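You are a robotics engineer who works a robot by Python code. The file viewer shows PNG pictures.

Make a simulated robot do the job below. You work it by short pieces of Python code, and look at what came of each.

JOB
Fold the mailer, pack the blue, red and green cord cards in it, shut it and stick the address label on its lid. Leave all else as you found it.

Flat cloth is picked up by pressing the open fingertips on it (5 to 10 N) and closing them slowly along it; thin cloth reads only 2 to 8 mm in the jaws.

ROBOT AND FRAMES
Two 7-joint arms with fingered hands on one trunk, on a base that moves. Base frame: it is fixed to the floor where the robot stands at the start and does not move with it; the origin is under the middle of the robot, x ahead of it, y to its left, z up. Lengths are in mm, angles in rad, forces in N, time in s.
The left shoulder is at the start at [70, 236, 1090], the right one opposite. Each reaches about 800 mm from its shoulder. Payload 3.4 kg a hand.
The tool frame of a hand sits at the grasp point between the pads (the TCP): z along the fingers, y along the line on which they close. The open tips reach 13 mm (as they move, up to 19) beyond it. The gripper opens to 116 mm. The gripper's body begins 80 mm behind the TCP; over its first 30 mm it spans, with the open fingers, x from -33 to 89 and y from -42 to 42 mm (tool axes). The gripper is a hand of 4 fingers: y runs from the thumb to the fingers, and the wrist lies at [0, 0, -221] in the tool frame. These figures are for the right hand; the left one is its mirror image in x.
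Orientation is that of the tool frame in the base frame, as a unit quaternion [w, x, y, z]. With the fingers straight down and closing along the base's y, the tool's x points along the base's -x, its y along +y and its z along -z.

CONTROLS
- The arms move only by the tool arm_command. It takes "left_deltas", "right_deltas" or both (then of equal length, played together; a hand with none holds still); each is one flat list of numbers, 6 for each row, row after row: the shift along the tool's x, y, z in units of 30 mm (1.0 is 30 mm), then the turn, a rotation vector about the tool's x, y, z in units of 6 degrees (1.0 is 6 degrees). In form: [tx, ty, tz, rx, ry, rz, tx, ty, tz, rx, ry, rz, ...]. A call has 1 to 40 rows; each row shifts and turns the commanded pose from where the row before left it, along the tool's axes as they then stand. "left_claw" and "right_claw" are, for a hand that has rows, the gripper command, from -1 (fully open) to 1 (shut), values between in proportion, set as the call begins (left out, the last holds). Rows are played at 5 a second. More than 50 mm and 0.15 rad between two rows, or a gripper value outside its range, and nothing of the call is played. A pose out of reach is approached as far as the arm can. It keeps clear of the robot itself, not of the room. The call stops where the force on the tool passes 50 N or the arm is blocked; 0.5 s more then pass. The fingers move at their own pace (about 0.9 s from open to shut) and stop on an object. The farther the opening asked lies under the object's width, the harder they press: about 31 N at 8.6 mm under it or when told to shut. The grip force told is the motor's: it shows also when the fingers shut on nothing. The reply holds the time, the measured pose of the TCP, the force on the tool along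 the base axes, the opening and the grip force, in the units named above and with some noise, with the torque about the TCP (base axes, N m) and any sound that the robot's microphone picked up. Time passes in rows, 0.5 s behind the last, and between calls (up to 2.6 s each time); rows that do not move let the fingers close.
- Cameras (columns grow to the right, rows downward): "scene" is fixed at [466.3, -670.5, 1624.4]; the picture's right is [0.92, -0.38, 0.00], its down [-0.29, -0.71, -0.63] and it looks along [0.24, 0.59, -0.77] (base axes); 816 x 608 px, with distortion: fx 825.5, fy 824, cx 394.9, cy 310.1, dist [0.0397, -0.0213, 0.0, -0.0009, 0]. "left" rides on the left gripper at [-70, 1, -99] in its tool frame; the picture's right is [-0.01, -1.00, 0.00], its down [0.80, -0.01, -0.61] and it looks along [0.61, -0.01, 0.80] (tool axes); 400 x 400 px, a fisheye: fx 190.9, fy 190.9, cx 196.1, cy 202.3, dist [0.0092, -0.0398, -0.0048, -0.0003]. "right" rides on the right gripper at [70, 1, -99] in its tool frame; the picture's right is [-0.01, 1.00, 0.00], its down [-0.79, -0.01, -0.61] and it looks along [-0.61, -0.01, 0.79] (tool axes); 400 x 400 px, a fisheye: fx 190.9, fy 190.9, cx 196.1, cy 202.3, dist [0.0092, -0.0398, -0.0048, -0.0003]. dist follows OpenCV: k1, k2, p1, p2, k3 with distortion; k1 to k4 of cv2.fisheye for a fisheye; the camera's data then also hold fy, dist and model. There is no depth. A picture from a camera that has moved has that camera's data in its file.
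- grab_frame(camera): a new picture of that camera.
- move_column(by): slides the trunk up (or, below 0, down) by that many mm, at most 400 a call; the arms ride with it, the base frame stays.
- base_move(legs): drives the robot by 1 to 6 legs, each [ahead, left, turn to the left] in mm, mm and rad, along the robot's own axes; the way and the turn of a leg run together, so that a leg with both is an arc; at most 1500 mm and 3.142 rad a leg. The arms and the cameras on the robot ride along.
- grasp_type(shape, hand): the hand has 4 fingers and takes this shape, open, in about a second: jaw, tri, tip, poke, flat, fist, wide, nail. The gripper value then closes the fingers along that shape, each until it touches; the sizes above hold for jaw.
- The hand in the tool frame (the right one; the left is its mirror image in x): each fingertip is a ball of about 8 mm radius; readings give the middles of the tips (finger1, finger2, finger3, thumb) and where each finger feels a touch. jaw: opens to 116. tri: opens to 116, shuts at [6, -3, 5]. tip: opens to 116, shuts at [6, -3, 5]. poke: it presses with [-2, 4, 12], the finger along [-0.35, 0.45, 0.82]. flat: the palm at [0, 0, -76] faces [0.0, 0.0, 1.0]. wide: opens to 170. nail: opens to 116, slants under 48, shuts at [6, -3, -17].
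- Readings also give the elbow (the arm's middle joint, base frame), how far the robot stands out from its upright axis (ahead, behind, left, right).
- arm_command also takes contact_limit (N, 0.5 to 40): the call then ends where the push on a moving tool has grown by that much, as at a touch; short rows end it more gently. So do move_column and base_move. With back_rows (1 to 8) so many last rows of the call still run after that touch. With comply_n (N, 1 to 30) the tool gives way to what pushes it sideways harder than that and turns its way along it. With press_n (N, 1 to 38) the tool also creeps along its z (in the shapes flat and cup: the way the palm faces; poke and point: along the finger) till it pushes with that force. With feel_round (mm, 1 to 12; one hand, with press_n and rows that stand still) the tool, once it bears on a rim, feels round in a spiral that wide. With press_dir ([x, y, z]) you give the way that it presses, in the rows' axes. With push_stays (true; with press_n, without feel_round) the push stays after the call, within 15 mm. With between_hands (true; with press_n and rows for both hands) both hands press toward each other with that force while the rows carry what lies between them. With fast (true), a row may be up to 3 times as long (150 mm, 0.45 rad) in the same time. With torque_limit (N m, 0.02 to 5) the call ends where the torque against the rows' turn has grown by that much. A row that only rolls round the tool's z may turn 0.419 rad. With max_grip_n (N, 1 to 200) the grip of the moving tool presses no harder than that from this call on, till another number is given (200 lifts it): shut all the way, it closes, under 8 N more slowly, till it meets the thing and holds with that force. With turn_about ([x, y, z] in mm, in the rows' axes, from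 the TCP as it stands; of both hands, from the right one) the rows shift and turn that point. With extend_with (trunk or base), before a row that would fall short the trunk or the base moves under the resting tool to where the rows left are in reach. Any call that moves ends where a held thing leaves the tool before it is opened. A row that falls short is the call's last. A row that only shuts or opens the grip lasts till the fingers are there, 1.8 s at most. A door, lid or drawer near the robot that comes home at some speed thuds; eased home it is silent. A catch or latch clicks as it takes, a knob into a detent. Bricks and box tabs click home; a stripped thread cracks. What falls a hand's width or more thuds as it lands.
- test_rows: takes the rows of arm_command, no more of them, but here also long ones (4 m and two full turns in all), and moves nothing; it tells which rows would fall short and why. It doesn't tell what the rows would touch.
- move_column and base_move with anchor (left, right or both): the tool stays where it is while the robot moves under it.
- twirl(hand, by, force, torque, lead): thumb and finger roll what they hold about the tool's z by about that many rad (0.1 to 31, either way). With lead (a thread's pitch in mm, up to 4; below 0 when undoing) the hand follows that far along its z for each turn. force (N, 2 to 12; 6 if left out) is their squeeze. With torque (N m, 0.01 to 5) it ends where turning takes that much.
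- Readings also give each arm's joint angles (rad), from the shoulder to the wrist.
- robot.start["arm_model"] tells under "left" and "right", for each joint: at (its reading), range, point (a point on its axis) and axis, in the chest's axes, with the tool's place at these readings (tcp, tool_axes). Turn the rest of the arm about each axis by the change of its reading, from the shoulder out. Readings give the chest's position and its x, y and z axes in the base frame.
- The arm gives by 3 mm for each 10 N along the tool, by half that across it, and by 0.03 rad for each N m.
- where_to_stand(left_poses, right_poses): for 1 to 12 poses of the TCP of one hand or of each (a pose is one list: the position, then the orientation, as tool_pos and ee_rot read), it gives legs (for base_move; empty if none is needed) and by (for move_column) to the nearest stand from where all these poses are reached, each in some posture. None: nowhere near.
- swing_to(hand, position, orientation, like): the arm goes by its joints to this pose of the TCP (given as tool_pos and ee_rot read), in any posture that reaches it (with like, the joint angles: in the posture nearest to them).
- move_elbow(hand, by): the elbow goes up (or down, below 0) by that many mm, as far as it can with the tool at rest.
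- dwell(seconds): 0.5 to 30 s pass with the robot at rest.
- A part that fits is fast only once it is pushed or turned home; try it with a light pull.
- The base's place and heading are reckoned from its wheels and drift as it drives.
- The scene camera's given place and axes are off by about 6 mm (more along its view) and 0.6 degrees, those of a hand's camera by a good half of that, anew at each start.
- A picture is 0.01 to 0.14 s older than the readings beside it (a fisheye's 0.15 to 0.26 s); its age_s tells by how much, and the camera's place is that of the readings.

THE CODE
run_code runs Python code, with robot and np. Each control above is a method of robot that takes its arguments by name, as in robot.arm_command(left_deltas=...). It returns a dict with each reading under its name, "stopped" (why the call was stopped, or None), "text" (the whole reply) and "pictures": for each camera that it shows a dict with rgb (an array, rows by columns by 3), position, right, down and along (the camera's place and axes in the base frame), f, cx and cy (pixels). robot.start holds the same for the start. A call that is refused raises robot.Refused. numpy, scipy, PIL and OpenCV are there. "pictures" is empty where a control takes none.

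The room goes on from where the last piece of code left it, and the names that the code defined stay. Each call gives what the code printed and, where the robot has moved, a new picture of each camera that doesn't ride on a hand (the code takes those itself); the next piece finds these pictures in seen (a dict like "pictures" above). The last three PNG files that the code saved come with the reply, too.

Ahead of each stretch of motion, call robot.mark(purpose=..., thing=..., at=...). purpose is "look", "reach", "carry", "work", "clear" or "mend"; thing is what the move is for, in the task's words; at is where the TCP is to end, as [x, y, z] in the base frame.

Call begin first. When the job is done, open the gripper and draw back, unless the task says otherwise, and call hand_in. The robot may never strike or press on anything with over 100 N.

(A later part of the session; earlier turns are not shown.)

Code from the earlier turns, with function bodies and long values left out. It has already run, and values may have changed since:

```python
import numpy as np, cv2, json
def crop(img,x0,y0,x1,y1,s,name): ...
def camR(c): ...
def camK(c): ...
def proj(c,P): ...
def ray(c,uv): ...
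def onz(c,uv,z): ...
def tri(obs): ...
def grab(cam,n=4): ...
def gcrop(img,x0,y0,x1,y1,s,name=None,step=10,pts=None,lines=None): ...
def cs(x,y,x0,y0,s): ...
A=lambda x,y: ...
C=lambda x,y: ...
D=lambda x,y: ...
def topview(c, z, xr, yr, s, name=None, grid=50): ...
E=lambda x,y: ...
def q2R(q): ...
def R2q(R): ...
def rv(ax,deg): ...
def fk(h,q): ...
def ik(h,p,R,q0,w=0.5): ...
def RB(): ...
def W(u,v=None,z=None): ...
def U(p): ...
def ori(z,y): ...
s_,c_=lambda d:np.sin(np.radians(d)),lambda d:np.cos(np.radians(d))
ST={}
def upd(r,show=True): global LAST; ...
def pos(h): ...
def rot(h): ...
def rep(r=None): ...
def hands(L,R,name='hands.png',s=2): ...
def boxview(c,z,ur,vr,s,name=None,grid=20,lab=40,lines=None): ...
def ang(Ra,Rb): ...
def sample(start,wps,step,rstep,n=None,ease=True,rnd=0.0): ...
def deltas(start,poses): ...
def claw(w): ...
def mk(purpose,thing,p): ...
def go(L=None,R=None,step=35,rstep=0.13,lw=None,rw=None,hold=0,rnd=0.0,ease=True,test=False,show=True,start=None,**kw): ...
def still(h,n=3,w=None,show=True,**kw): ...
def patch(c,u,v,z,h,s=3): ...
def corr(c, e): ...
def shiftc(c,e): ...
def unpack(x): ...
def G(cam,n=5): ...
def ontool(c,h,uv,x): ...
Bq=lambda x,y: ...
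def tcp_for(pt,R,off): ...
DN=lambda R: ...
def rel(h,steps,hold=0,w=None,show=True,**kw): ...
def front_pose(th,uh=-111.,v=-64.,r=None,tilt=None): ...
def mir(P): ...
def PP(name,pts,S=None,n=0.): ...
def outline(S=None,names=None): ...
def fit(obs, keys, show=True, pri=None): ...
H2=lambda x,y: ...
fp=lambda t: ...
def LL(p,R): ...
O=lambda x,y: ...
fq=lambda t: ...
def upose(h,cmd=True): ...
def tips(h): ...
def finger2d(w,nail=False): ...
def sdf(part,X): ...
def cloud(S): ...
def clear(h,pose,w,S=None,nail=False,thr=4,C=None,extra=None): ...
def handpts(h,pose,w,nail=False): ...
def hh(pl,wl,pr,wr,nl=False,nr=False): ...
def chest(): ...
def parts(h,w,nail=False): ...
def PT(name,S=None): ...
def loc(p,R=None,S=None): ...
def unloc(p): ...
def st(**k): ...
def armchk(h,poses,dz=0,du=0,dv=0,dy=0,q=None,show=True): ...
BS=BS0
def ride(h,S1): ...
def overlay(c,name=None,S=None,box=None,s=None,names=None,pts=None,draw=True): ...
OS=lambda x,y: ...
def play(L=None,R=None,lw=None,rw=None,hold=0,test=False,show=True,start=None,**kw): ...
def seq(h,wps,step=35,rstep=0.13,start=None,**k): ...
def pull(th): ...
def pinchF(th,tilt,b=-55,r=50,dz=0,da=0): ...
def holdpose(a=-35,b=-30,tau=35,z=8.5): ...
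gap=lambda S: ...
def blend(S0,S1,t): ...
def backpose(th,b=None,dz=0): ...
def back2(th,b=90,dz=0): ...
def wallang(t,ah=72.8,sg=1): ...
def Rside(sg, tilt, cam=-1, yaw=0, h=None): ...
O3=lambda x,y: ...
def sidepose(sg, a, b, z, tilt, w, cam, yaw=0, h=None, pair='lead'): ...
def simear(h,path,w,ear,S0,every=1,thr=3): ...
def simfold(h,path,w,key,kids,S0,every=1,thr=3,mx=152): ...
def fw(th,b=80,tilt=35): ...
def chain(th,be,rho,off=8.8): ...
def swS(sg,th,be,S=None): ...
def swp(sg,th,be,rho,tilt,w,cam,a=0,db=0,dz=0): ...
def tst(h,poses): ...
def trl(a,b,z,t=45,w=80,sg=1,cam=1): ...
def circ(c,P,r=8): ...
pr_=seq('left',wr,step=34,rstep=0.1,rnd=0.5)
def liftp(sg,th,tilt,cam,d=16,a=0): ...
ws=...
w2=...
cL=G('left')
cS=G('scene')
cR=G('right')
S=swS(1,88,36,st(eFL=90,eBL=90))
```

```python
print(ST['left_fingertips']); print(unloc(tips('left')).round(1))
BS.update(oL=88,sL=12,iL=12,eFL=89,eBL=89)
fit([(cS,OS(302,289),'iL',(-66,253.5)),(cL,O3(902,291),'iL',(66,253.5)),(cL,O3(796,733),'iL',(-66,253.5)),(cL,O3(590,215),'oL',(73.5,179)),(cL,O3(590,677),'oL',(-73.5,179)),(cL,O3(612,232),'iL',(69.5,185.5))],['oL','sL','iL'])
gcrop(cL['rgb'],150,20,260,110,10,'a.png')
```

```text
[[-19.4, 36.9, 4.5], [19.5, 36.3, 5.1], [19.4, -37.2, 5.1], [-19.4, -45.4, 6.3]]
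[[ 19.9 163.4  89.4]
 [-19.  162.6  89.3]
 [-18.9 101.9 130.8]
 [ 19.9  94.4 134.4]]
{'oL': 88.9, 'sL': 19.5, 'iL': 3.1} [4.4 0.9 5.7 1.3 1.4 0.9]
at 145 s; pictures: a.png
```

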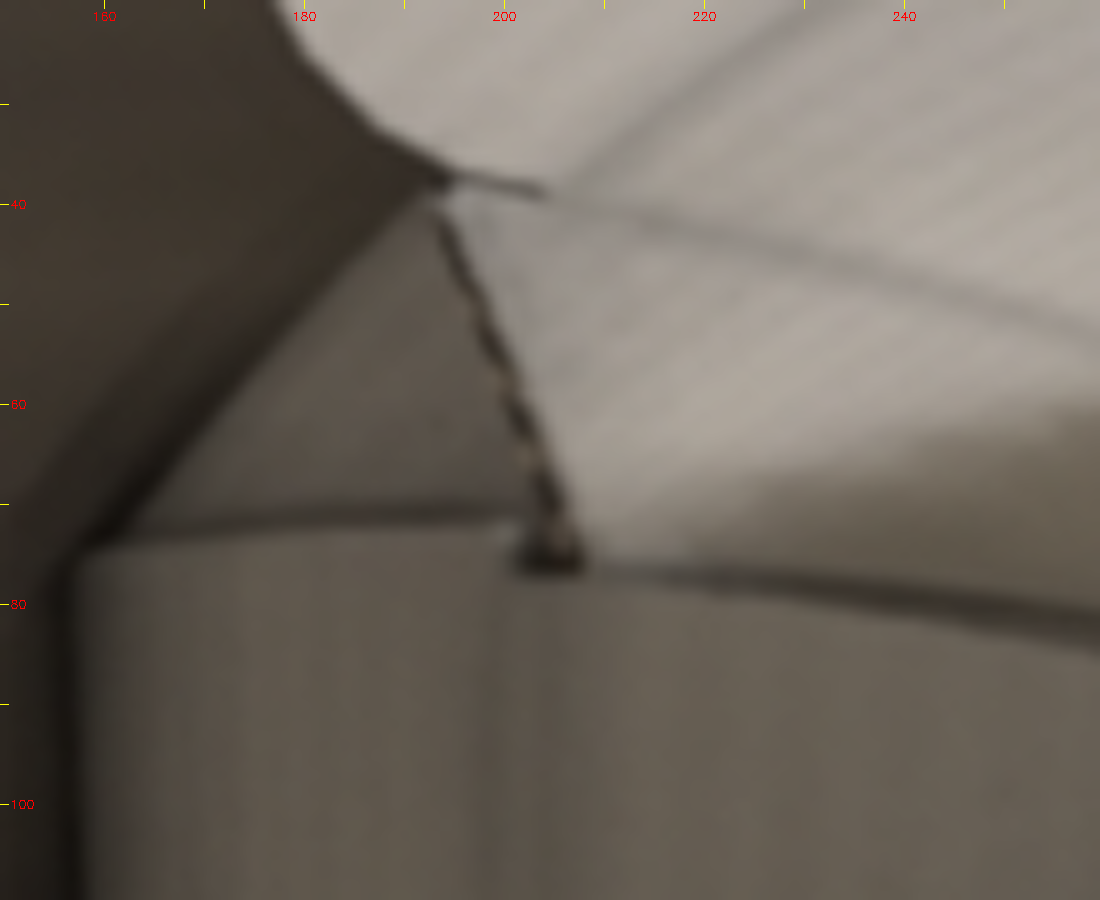

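```python
BB=((89,36),(89,50),(89,64),(89,78),(89,92),(89,105)); TT=(32,29,26,24,21,18)
w3=[swp(1,t,b,r,tl,58,1) for (t,b),tl,r in zip(BB,TT,(53,52,52,53,54,54))]
for P,(t,b) in zip(w3,BB): print(unloc(P[0]).round(),clear('left',P,58,swS(1,t,b),thr=7)[:5])
print(tst('left',w3),hh(w3[-1],58,upose('right',False),116))
mk('work','mailer left inner wall',w3[-1][0]); play(L=w3)
cL=G('left'); cS=G('scene'); cR=G('right'); S=swS(1,89,105); overlay(cL,'lo.png',S=S,box=(0,0,400,400),s=3,names=['oL','sL','iL','eFL','eBL']); overlay(cS,'so.png',S=S,names=['oL','sL','iL','eFL','eBL','F','lid']); overlay(cR,'ro.png',S=S,box=(280,120,400,360),s=5,names=['oL','sL','iL','eFL','eBL'])
print(unloc(tips('left')).round(1))
```

```text
[ -0. 121. 108.] [(-0.0, 'iL', 'thd'), (0.1, 'iL', 'f3d')]
[  0. 110. 102.] [(-0.1, 'iL', 'thd'), (0.0, 'iL', 'f3d')]
[  0. 101.  94.] [(-0.1, 'iL', 'thd'), (0.0, 'iL', 'f3d')]
[-0. 94. 84.] [(-0.0, 'iL', 'thd'), (0.1, 'iL', 'f3d'), (5.1, 'oL', 'f1d'), (5.2, 'oL', 'f2d'), (5.7, 'sL', 'f1d')]
[-0. 89. 72.] [(0.1, 'iL', 'thd'), (0.2, 'iL', 'f3d'), (1.8, 'oL', 'f1d'), (1.9, 'oL', 'f2d'), (4.6, 'eFL', 'f2d')]
[-0. 89. 61.] [(0.1, 'iL', 'thd'), (0.2, 'iL', 'f3d'), (2.4, 'oL', 'f1d'), (2.5, 'oL', 'f2d'), (4.0, 'eFL', 'f2d')]
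every row is in reach (69.1, 'f2p')
t 147.3 stopped: None
  left U [-24.7 140.7  73.6] z [-0.03 -0.35 -0.94] y [ 0.11  0.93 -0.35] F [-1.5 12.3 35.2] w 60.6 g 0.0 elb [-184.  429.  418.]
  right U [-35.2 -37.3  11.8] z [ 0.01  0.   -1.  ] y [-0.11  0.99  0.  ] F [ 6.2 -2.7 19. ] w 115.9 g 0.0 elb [-210. -272.  325.]
  | left_touch: [-, -, [21.4, -43.2, 12.4], [-16.1, -43.4, 12.0]]
  | right_still pressing with: 20
  | right_touch: [[18.4, 65.9, 10.1], [-18.9, 66.5, 11.1], [-19.7, -67.0, 10.3], [18.9, -67.6, 11.5]]
  | left joints allow a turn about the tool's z of: [2.094, -3.84]
[[ 18.8 122.1  55.8]
 [-19.1 120.6  55.9]
 [-18.3  49.4  84.6]
 [ 18.9  50.1  84.1]]
at 147 s; pictures: scene, lo.png, so.png, ro.png
```

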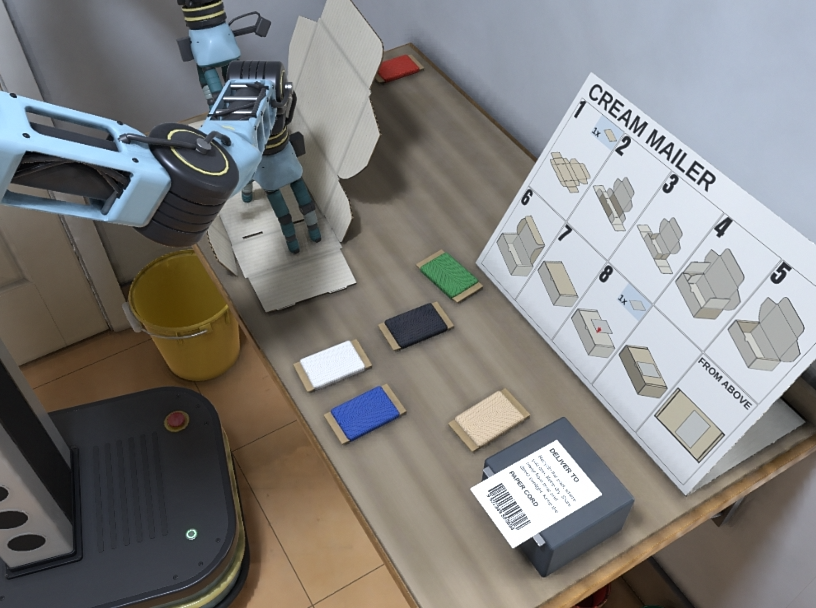

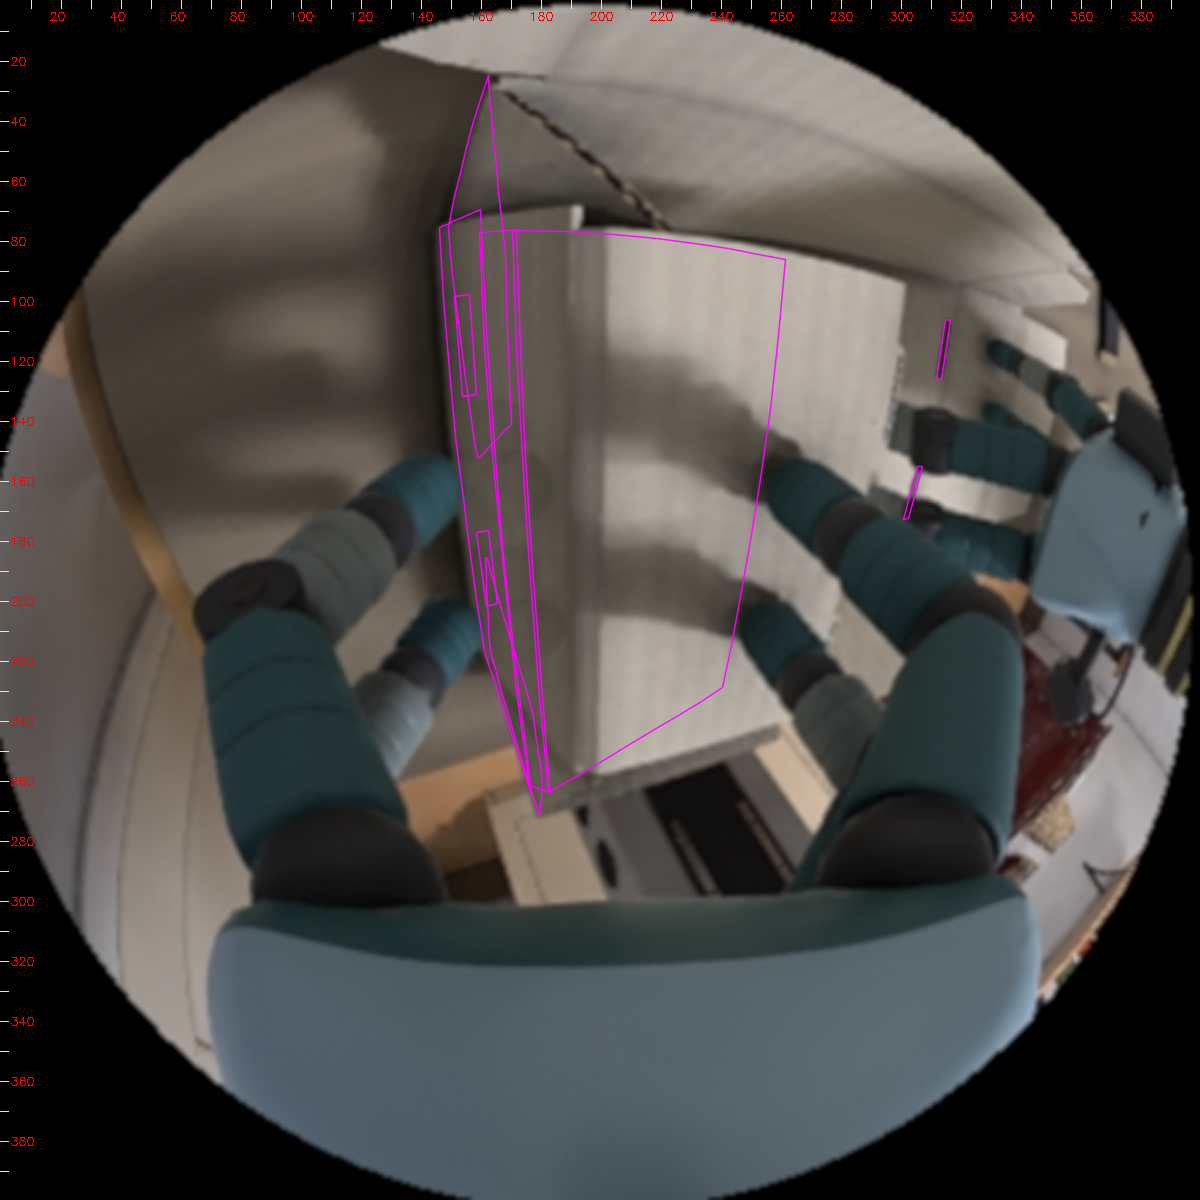

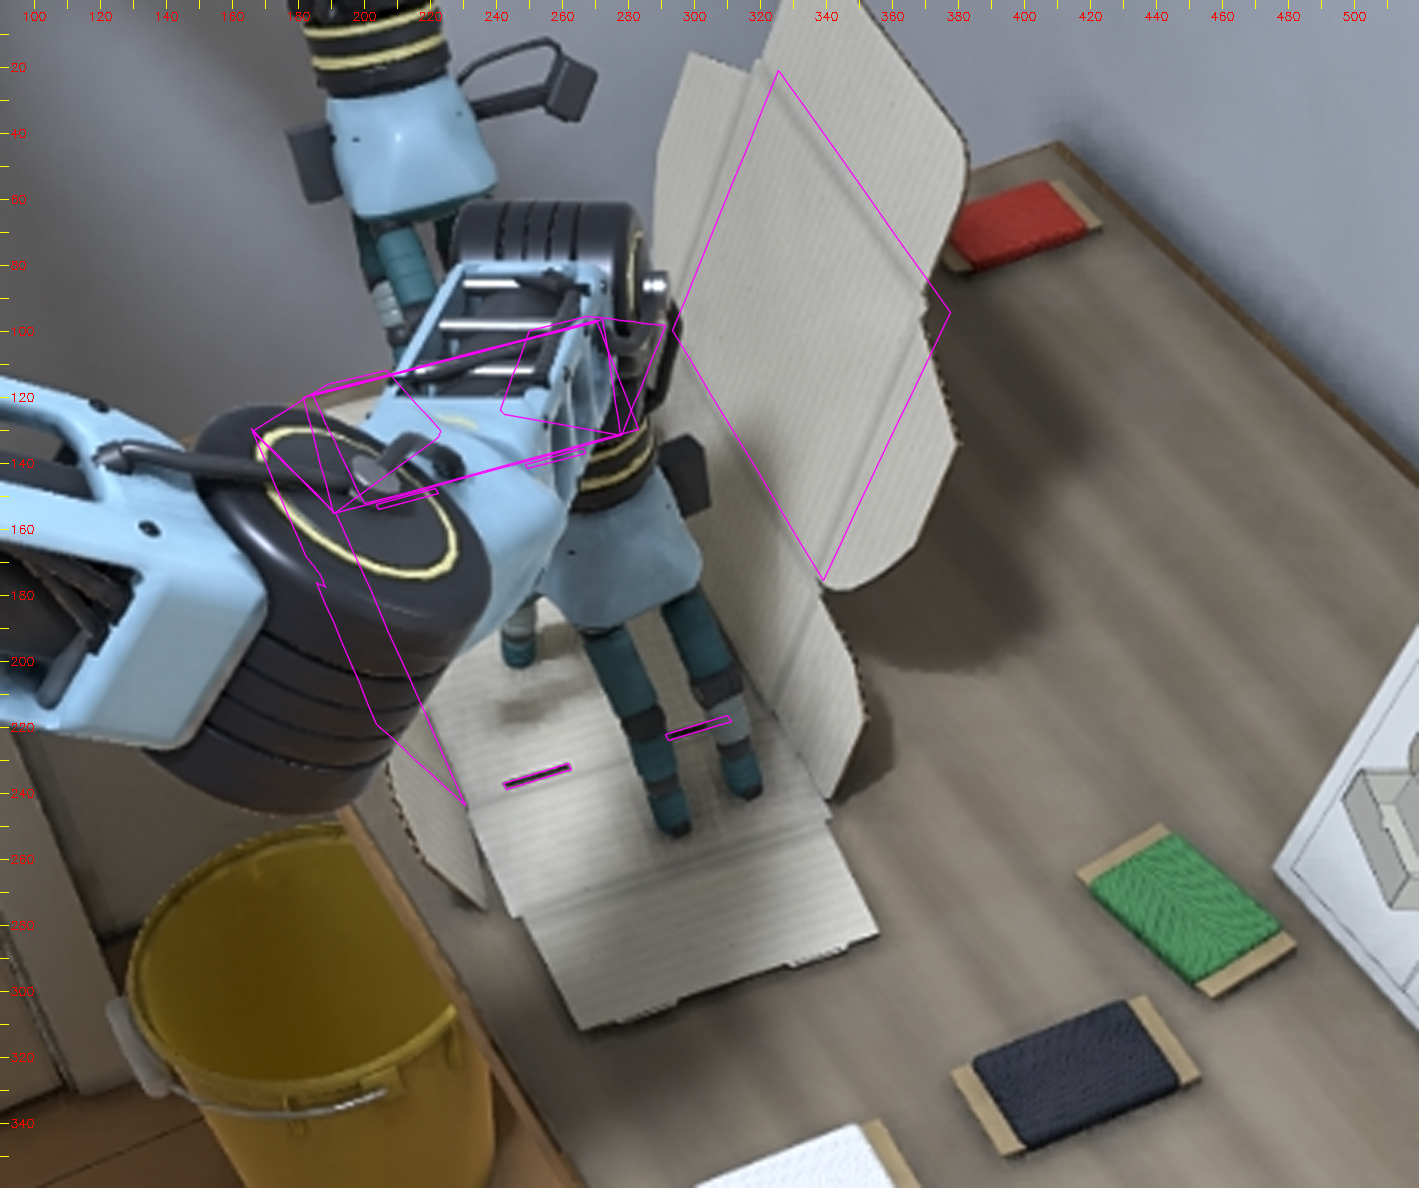

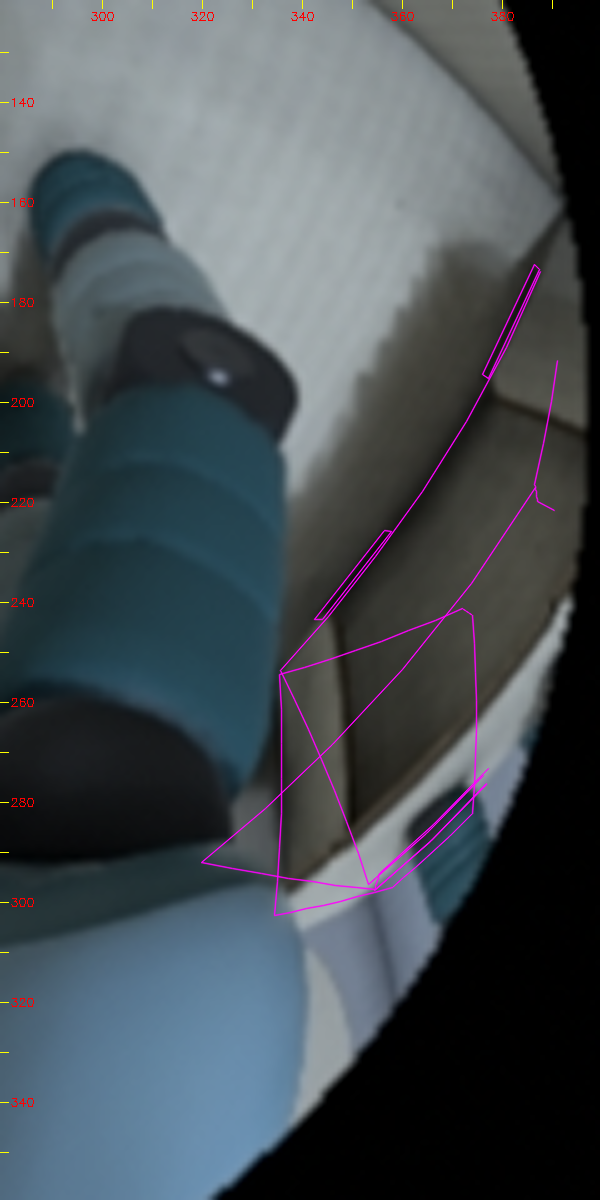

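```python
def holdI(a,b,z,tau=2.0,sg=1):
    # left hand upright, y along a, camera to the left; (a,b,z)= TCP
    return loc((a,b,z),rv((0,-1,0),-tau)@rv((0,0,1),90)@Rside(1,0,1))
P=holdI(-43,45,14); print((rv((0,0,1),-BS['yaw'])@P[1]).round(2))
S=swS(1,55,38,st(F=88,eFL=78,eBL=78,B=63))
for a in(-50,-46,-43,-40): print(a,clear('left',holdI(a,45,14),116,S,thr=6))
print(hh(P,116,upose('right',False),116))
w4=[swp(1,88,80,54,22,58,1),swp(1,84,55,53,24,58,1),loc((-25,140,122),Rside(1,22,1,12)),loc((-105,125,128),Rside(1,12,1,45)),holdI(-90,62,108),holdI(-64,45,82),holdI(-54,45,55),holdI(-46,45,30),holdI(-43,45,17)]
p4=seq('left',w4,step=30,rstep=0.13,rnd=0.4); print(len(p4),tst('left',p4))
for i,P in enumerate(p4): print(i,unloc(P[0]).round(),clear('left',P,58 if i<8 else 116,dict(S,F=62),thr=4)[:3],hh(P,116,upose('right',False),116))
armchk('left',w4)
```

```text
[[-0.   -1.   -0.03]
 [-1.    0.   -0.  ]
 [ 0.    0.03 -1.  ]]
-50 [(-2.2, 'base', 'f3d'), (-1.9, 'base', 'thd'), (-0.1, 'table', 'f3d'), (0.6, 'table', 'thd'), (3.1, 'F', 'f1p'), (3.2, 'F', 'f2p'), (4.5, 'table', 'f2d'), (5.0, 'table', 'f1d')]
-46 [(-2.2, 'base', 'f3d'), (-1.9, 'base', 'thd'), (-0.1, 'F', 'f1p'), (-0.0, 'F', 'f2p'), (-0.0, 'table', 'f3d'), (0.8, 'table', 'thd'), (4.6, 'table', 'f2d'), (4.9, 'table', 'f1d')]
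-43 [(-2.4, 'F', 'f1p'), (-2.4, 'F', 'f2p'), (-2.2, 'base', 'f3d'), (-1.9, 'base', 'thd'), (-0.1, 'table', 'f3d'), (0.7, 'table', 'thd'), (4.6, 'table', 'f2d'), (4.9, 'table', 'f1d')]
-40 [(-4.8, 'F', 'f1p'), (-4.7, 'F', 'f2p'), (-2.1, 'base', 'f3d'), (-1.8, 'base', 'thd'), (0.0, 'table', 'f3d'), (0.5, 'table', 'thd'), (4.6, 'table', 'f2d'), (4.7, 'table', 'f1d')]
(31.7, 'f2m')
20 left hand would fall short: row 8, 9 (row 8: joint 4 at its end (1 is at the shoulder); short by 4.0 mm and 0.017 rad; another posture of the arm reaches the last pose; with extend_with the robot looks for a place from which the r
0 [ 0. 91. 76.] [(-10.7, 'iL', 'f1p'), (-10.1, 'iL', 'f2p'), (-9.4, 'iL', 'f1m')] (56.4, 'f2p')
1 [ -0. 108.  97.] [(-7.7, 'iL', 'f1d'), (-7.0, 'iL', 'f2d'), (-6.3, 'iL', 'f1m')] (81.5, 'body')
2 [ -9. 125. 111.] [(-3.4, 'iL', 'f2d'), (-0.6, 'iL', 'f1d')] (99.9, 'body')
3 [-23. 137. 120.] [] (116.2, 'body')
4 [-39. 137. 123.] [] (118.4, 'body')
5 [-56. 134. 124.] [] (117.4, 'body')
6 [-72. 131. 126.] [] (117.4, 'body')
7 [-88. 128. 127.] [] (118.5, 'body')
8 [-103.  124.  127.] [] (119.7, 'body')
9 [-103.  116.  125.] [] (113.5, 'body')
10 [-101.  106.  122.] [] (107.1, 'body')
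11 [-98.  97. 119.] [] (101.1, 'f1p')
12 [-96.  87. 116.] [] (94.2, 'f1p')
13 [-94.  78. 113.] [] (88.1, 'f1p')
14 [-92.  68. 110.] [] (83.0, 'f1p')
15 [-84.  58. 102.] [] (70.2, 'wrist')
16 [-66.  47.  83.] [] (49.8, 'f2p')
17 [-55.  45.  58.] [] (38.3, 'f2m')
18 [-47.  45.  31.] [(-9.9, 'F', 'f1m'), (-9.2, 'F', 'f2m'), (0.7, 'F', 'f1d')] (33.2, 'f2m')
19 [-43.  45.  17.] [(-9.8, 'F', 'f1m'), (-8.9, 'F', 'f2m'), (-3.1, 'F', 'f1p')] (31.7, 'f2m')
  e 0.0 [ 0.6   1.32 -1.18  1.99 -1.7   0.89 -0.89] elb [-191.  440.  422.] wr [-15. 229. 290.]
  e 0.0 [ 0.6   1.43 -1.16  2.01 -1.55  0.88 -1.01] elb [-203.  451.  445.] wr [-11. 258. 307.]
  e 0.0 [ 0.57  1.62 -1.19  2.18 -1.62  0.75 -0.75] elb [-231.  466.  486.] wr [-51. 277. 327.]
  e 11.9 [-0.05  1.72 -0.74  2.51 -2.23  0.82  0.45] elb [-225.  464.  513.] wr [-139.  229.  339.]
  e 0.0 [ 0.22  1.06 -0.83  2.36 -2.28  1.59  1.2 ] elb [-207.  413.  348.] wr [-110.  124.  329.]
  e 0.0 [ 0.28  0.93 -0.88  2.2  -2.33  1.59  1.14] elb [-198.  387.  323.] wr [-86. 104. 303.]
  e 0.0 [ 0.27  0.89 -0.91  2.1  -2.37  1.53  1.1 ] elb [-198.  380.  315.] wr [-76. 103. 276.]
  e 0.0 [ 0.27  0.86 -0.93  2.01 -2.4   1.47  1.06] elb [-199.  372.  307.] wr [-68. 102. 251.]
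  e 0.0 [ 0.27  0.84 -0.94  1.96 -2.41  1.45  1.04] elb [-199.  368.  303.] wr [-65. 102. 238.]
at 147 s; pictures: scene
```

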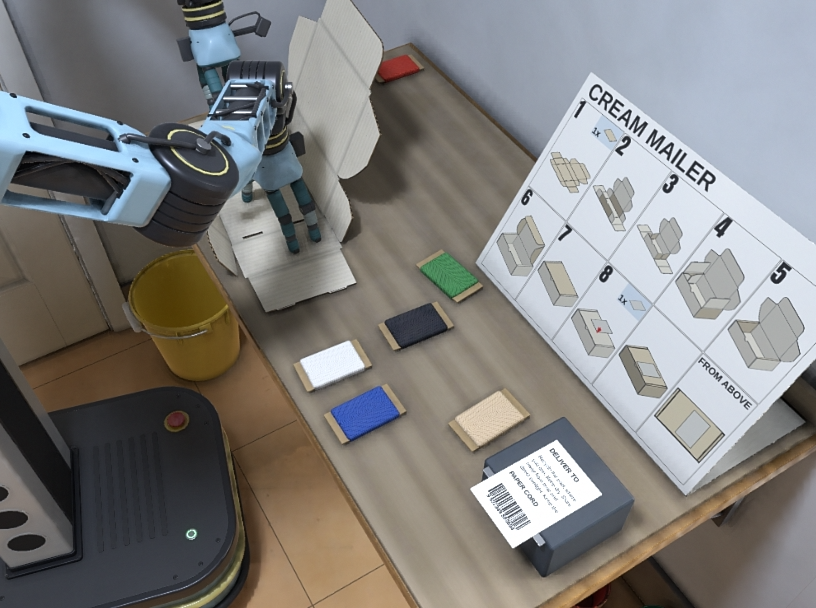

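```python
w4=[swp(1,88,92,54,20,58,1),swp(1,87,72,54,22,58,1),swp(1,80,55,53,22,58,1,a=-4),loc((-16,140,124),Rside(1,18,1,10))]
p4=seq('left',w4,step=20,rstep=0.11,rnd=0.3); print(len(p4),tst('left',p4))
mk('mend','mailer left side wall',p4[-1][0]); play(L=p4)
cL=G('left'); cS=G('scene'); cR=G('right'); BS.update(oL=65,sL=22,iL=15,eFL=80,eBL=80,F=60,B=63); overlay(cL,'lo.png',box=(0,0,400,400),s=3); overlay(cS,'so.png'); overlay(cR,'ro.png',box=(280,120,400,360),s=5,names=['oL','sL','iL','eFL','eBL'])
```

```text
6 every row is in reach
t 149.1 stopped: None
  left U [-34.1 193.7 125.2] z [ 0.01 -0.26 -0.97] y [-0.05  0.96 -0.26] F [-0.3  0.3 -0.4] w 59.2 g 0.0 elb [-218.  460.  478.]
  right U [-35.1 -39.4  12.5] z [ 0.01 -0.   -1.  ] y [-0.11  0.99 -0.  ] F [ 2.1 -1.2 18.4] w 115.1 g 0.0 elb [-213. -272.  327.]
  | left_touch: [-, -, [22.7, -40.7, 14.0], -]
  | right_still pressing with: 20
  | right_touch: [[18.9, 66.2, 11.2], [-19.3, 67.6, 10.4], [-18.9, -65.7, 10.5], [19.3, -66.3, 10.6]]
  | left joints allow a turn about the tool's z of: [2.269, -3.665]
at 149 s; pictures: scene, lo.png, so.png, ro.png
```

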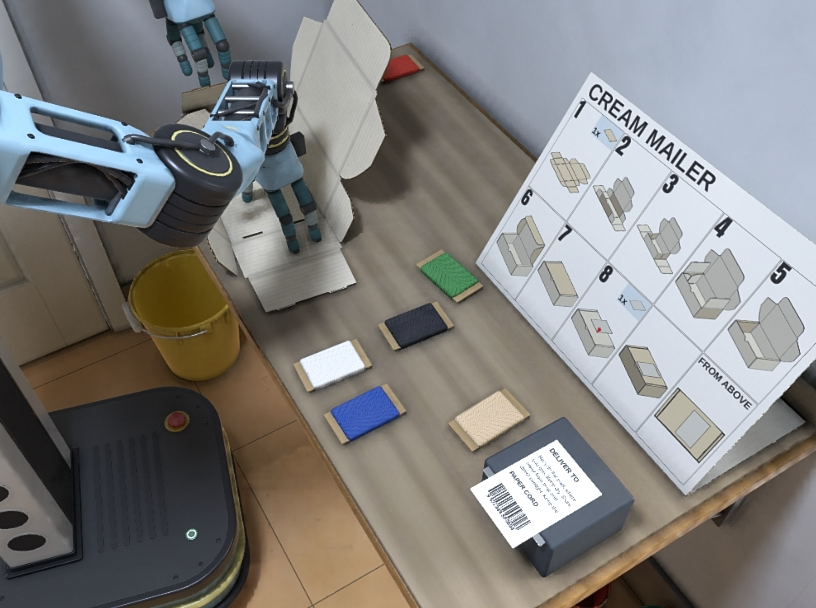

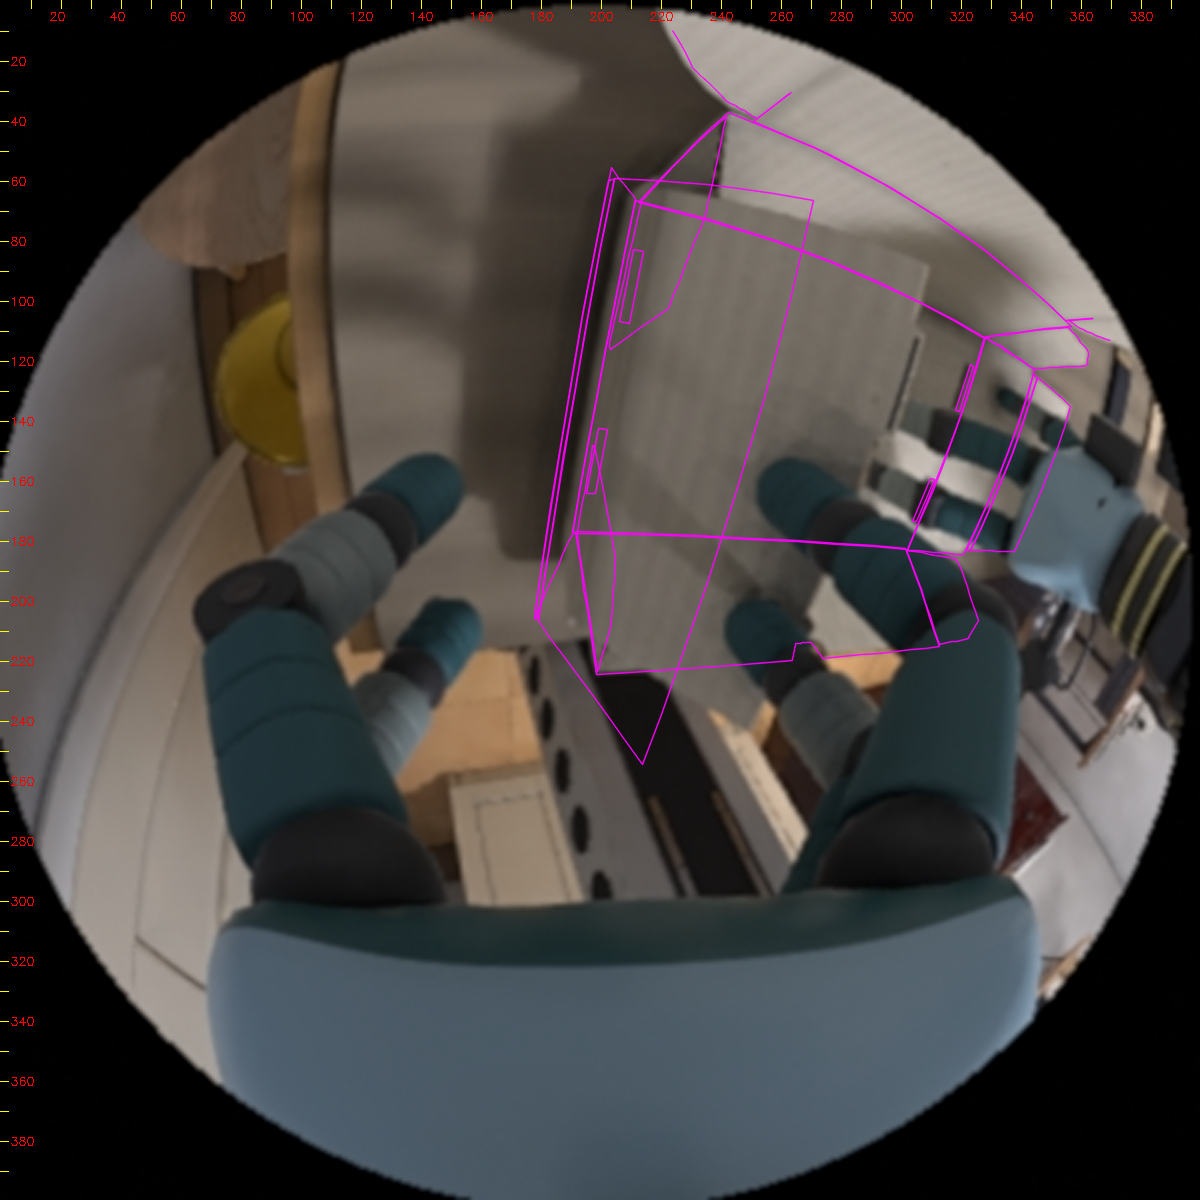

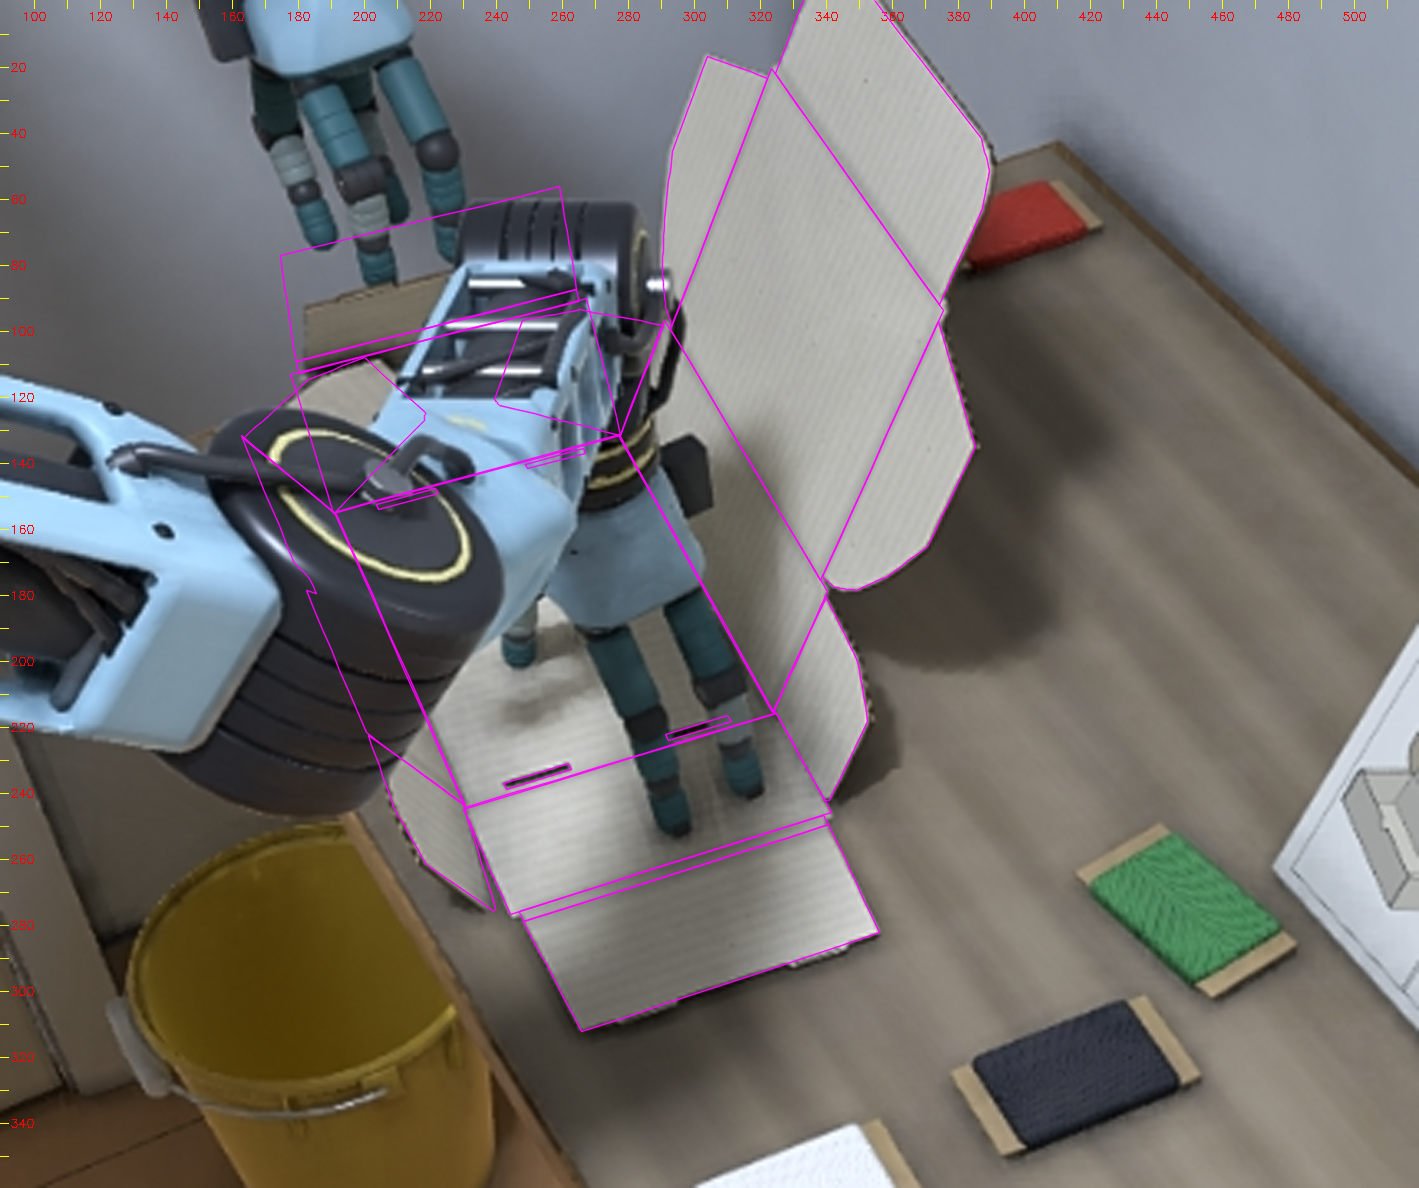

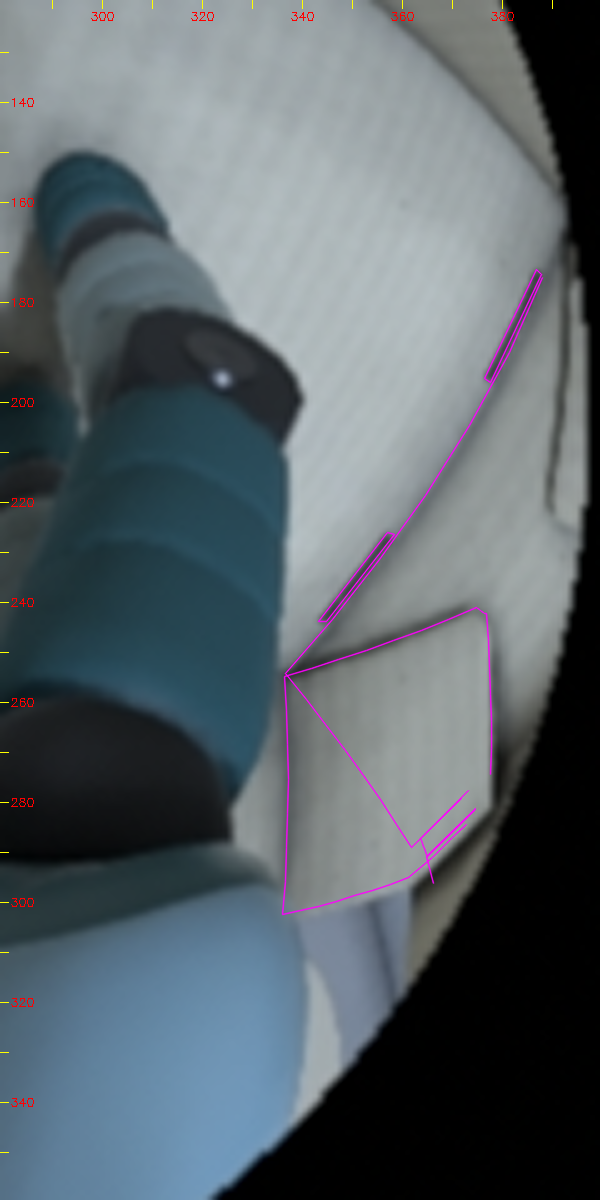

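```python
w5=[loc((-24,128,150),Rside(1,8,1,22)),loc((-50,75,148),Rside(1,2,1,62)),holdI(-64,32,105)]
p5=seq('left',w5,step=32,rstep=0.14,rnd=0.8); print(len(p5),tst('left',p5))
S=st(oL=62,sL=28,iL=18)
for i,P in enumerate(p5): print(i,unloc(P[0]).round(),clear('left',P,min(116,60+26*(i+1)),S,thr=6)[:3],hh(P,116,upose('right',False),116))
```

```text
12 every row is in reach
0 [-18. 137. 132.] [] (114.4, 'body')
1 [-22. 130. 144.] [] (106.9, 'body')
2 [-27. 122. 149.] [] (99.0, 'body')
3 [-32. 112. 149.] [] (90.7, 'body')
4 [-37. 102. 149.] [] (83.4, 'body')
5 [-42.  92. 149.] [] (77.3, 'body')
6 [-46.  82. 148.] [] (72.3, 'body')
7 [-51.  72. 144.] [] (67.7, 'body')
8 [-55.  61. 134.] [] (63.2, 'body')
9 [-58.  49. 122.] [] (55.5, 'wrist')
10 [-62.  38. 111.] [] (44.2, 'wrist')
11 [-64.  32. 105.] [] (39.2, 'wrist')
at 149 s; pictures: scene
```

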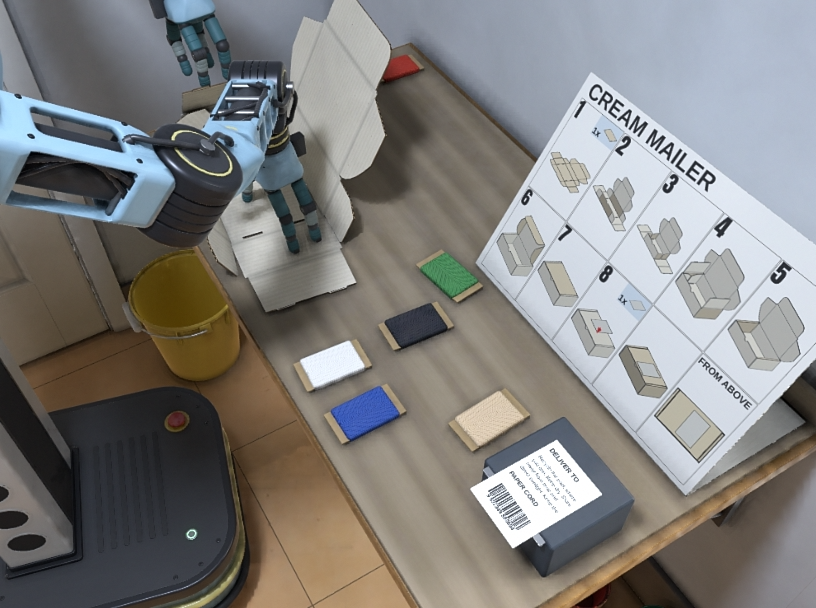

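```python
mk('reach','mailer front wall (hold it upright)',holdI(-46,32,14)[0]); play(L=p5,lw=116)
cL=G('left'); cS=G('scene'); BS.update(oL=62,sL=28,iL=18); overlay(cL,'lo.png',box=(0,0,400,400),s=3); overlay(cS,'so.png')
```

```text
t 152.1 stopped: None
  left U [-96.3  92.8 104.9] z [-0.03  0.   -1.  ] y [-0.99  0.12  0.03] F [-0.4 -1.   0.4] w 115.3 g 0.1 elb [-158.  386.  363.]
  right U [-35.3 -39.   12.5] z [ 0.01 -0.   -1.  ] y [-0.11  0.99 -0.  ] F [ 2.4 -0.7 18.1] w 115.8 g 0.1 elb [-211. -273.  323.]
  | right_still pressing with: 20
  | right_touch: [[19.1, 65.4, 9.8], [-18.9, 66.5, 11.1], [-18.7, -66.0, 11.4], [18.2, -66.5, 11.0]]
  | left joints allow a turn about the tool's z of: [4.363, -2.269]
at 152 s; pictures: scene, lo.png, so.png
```

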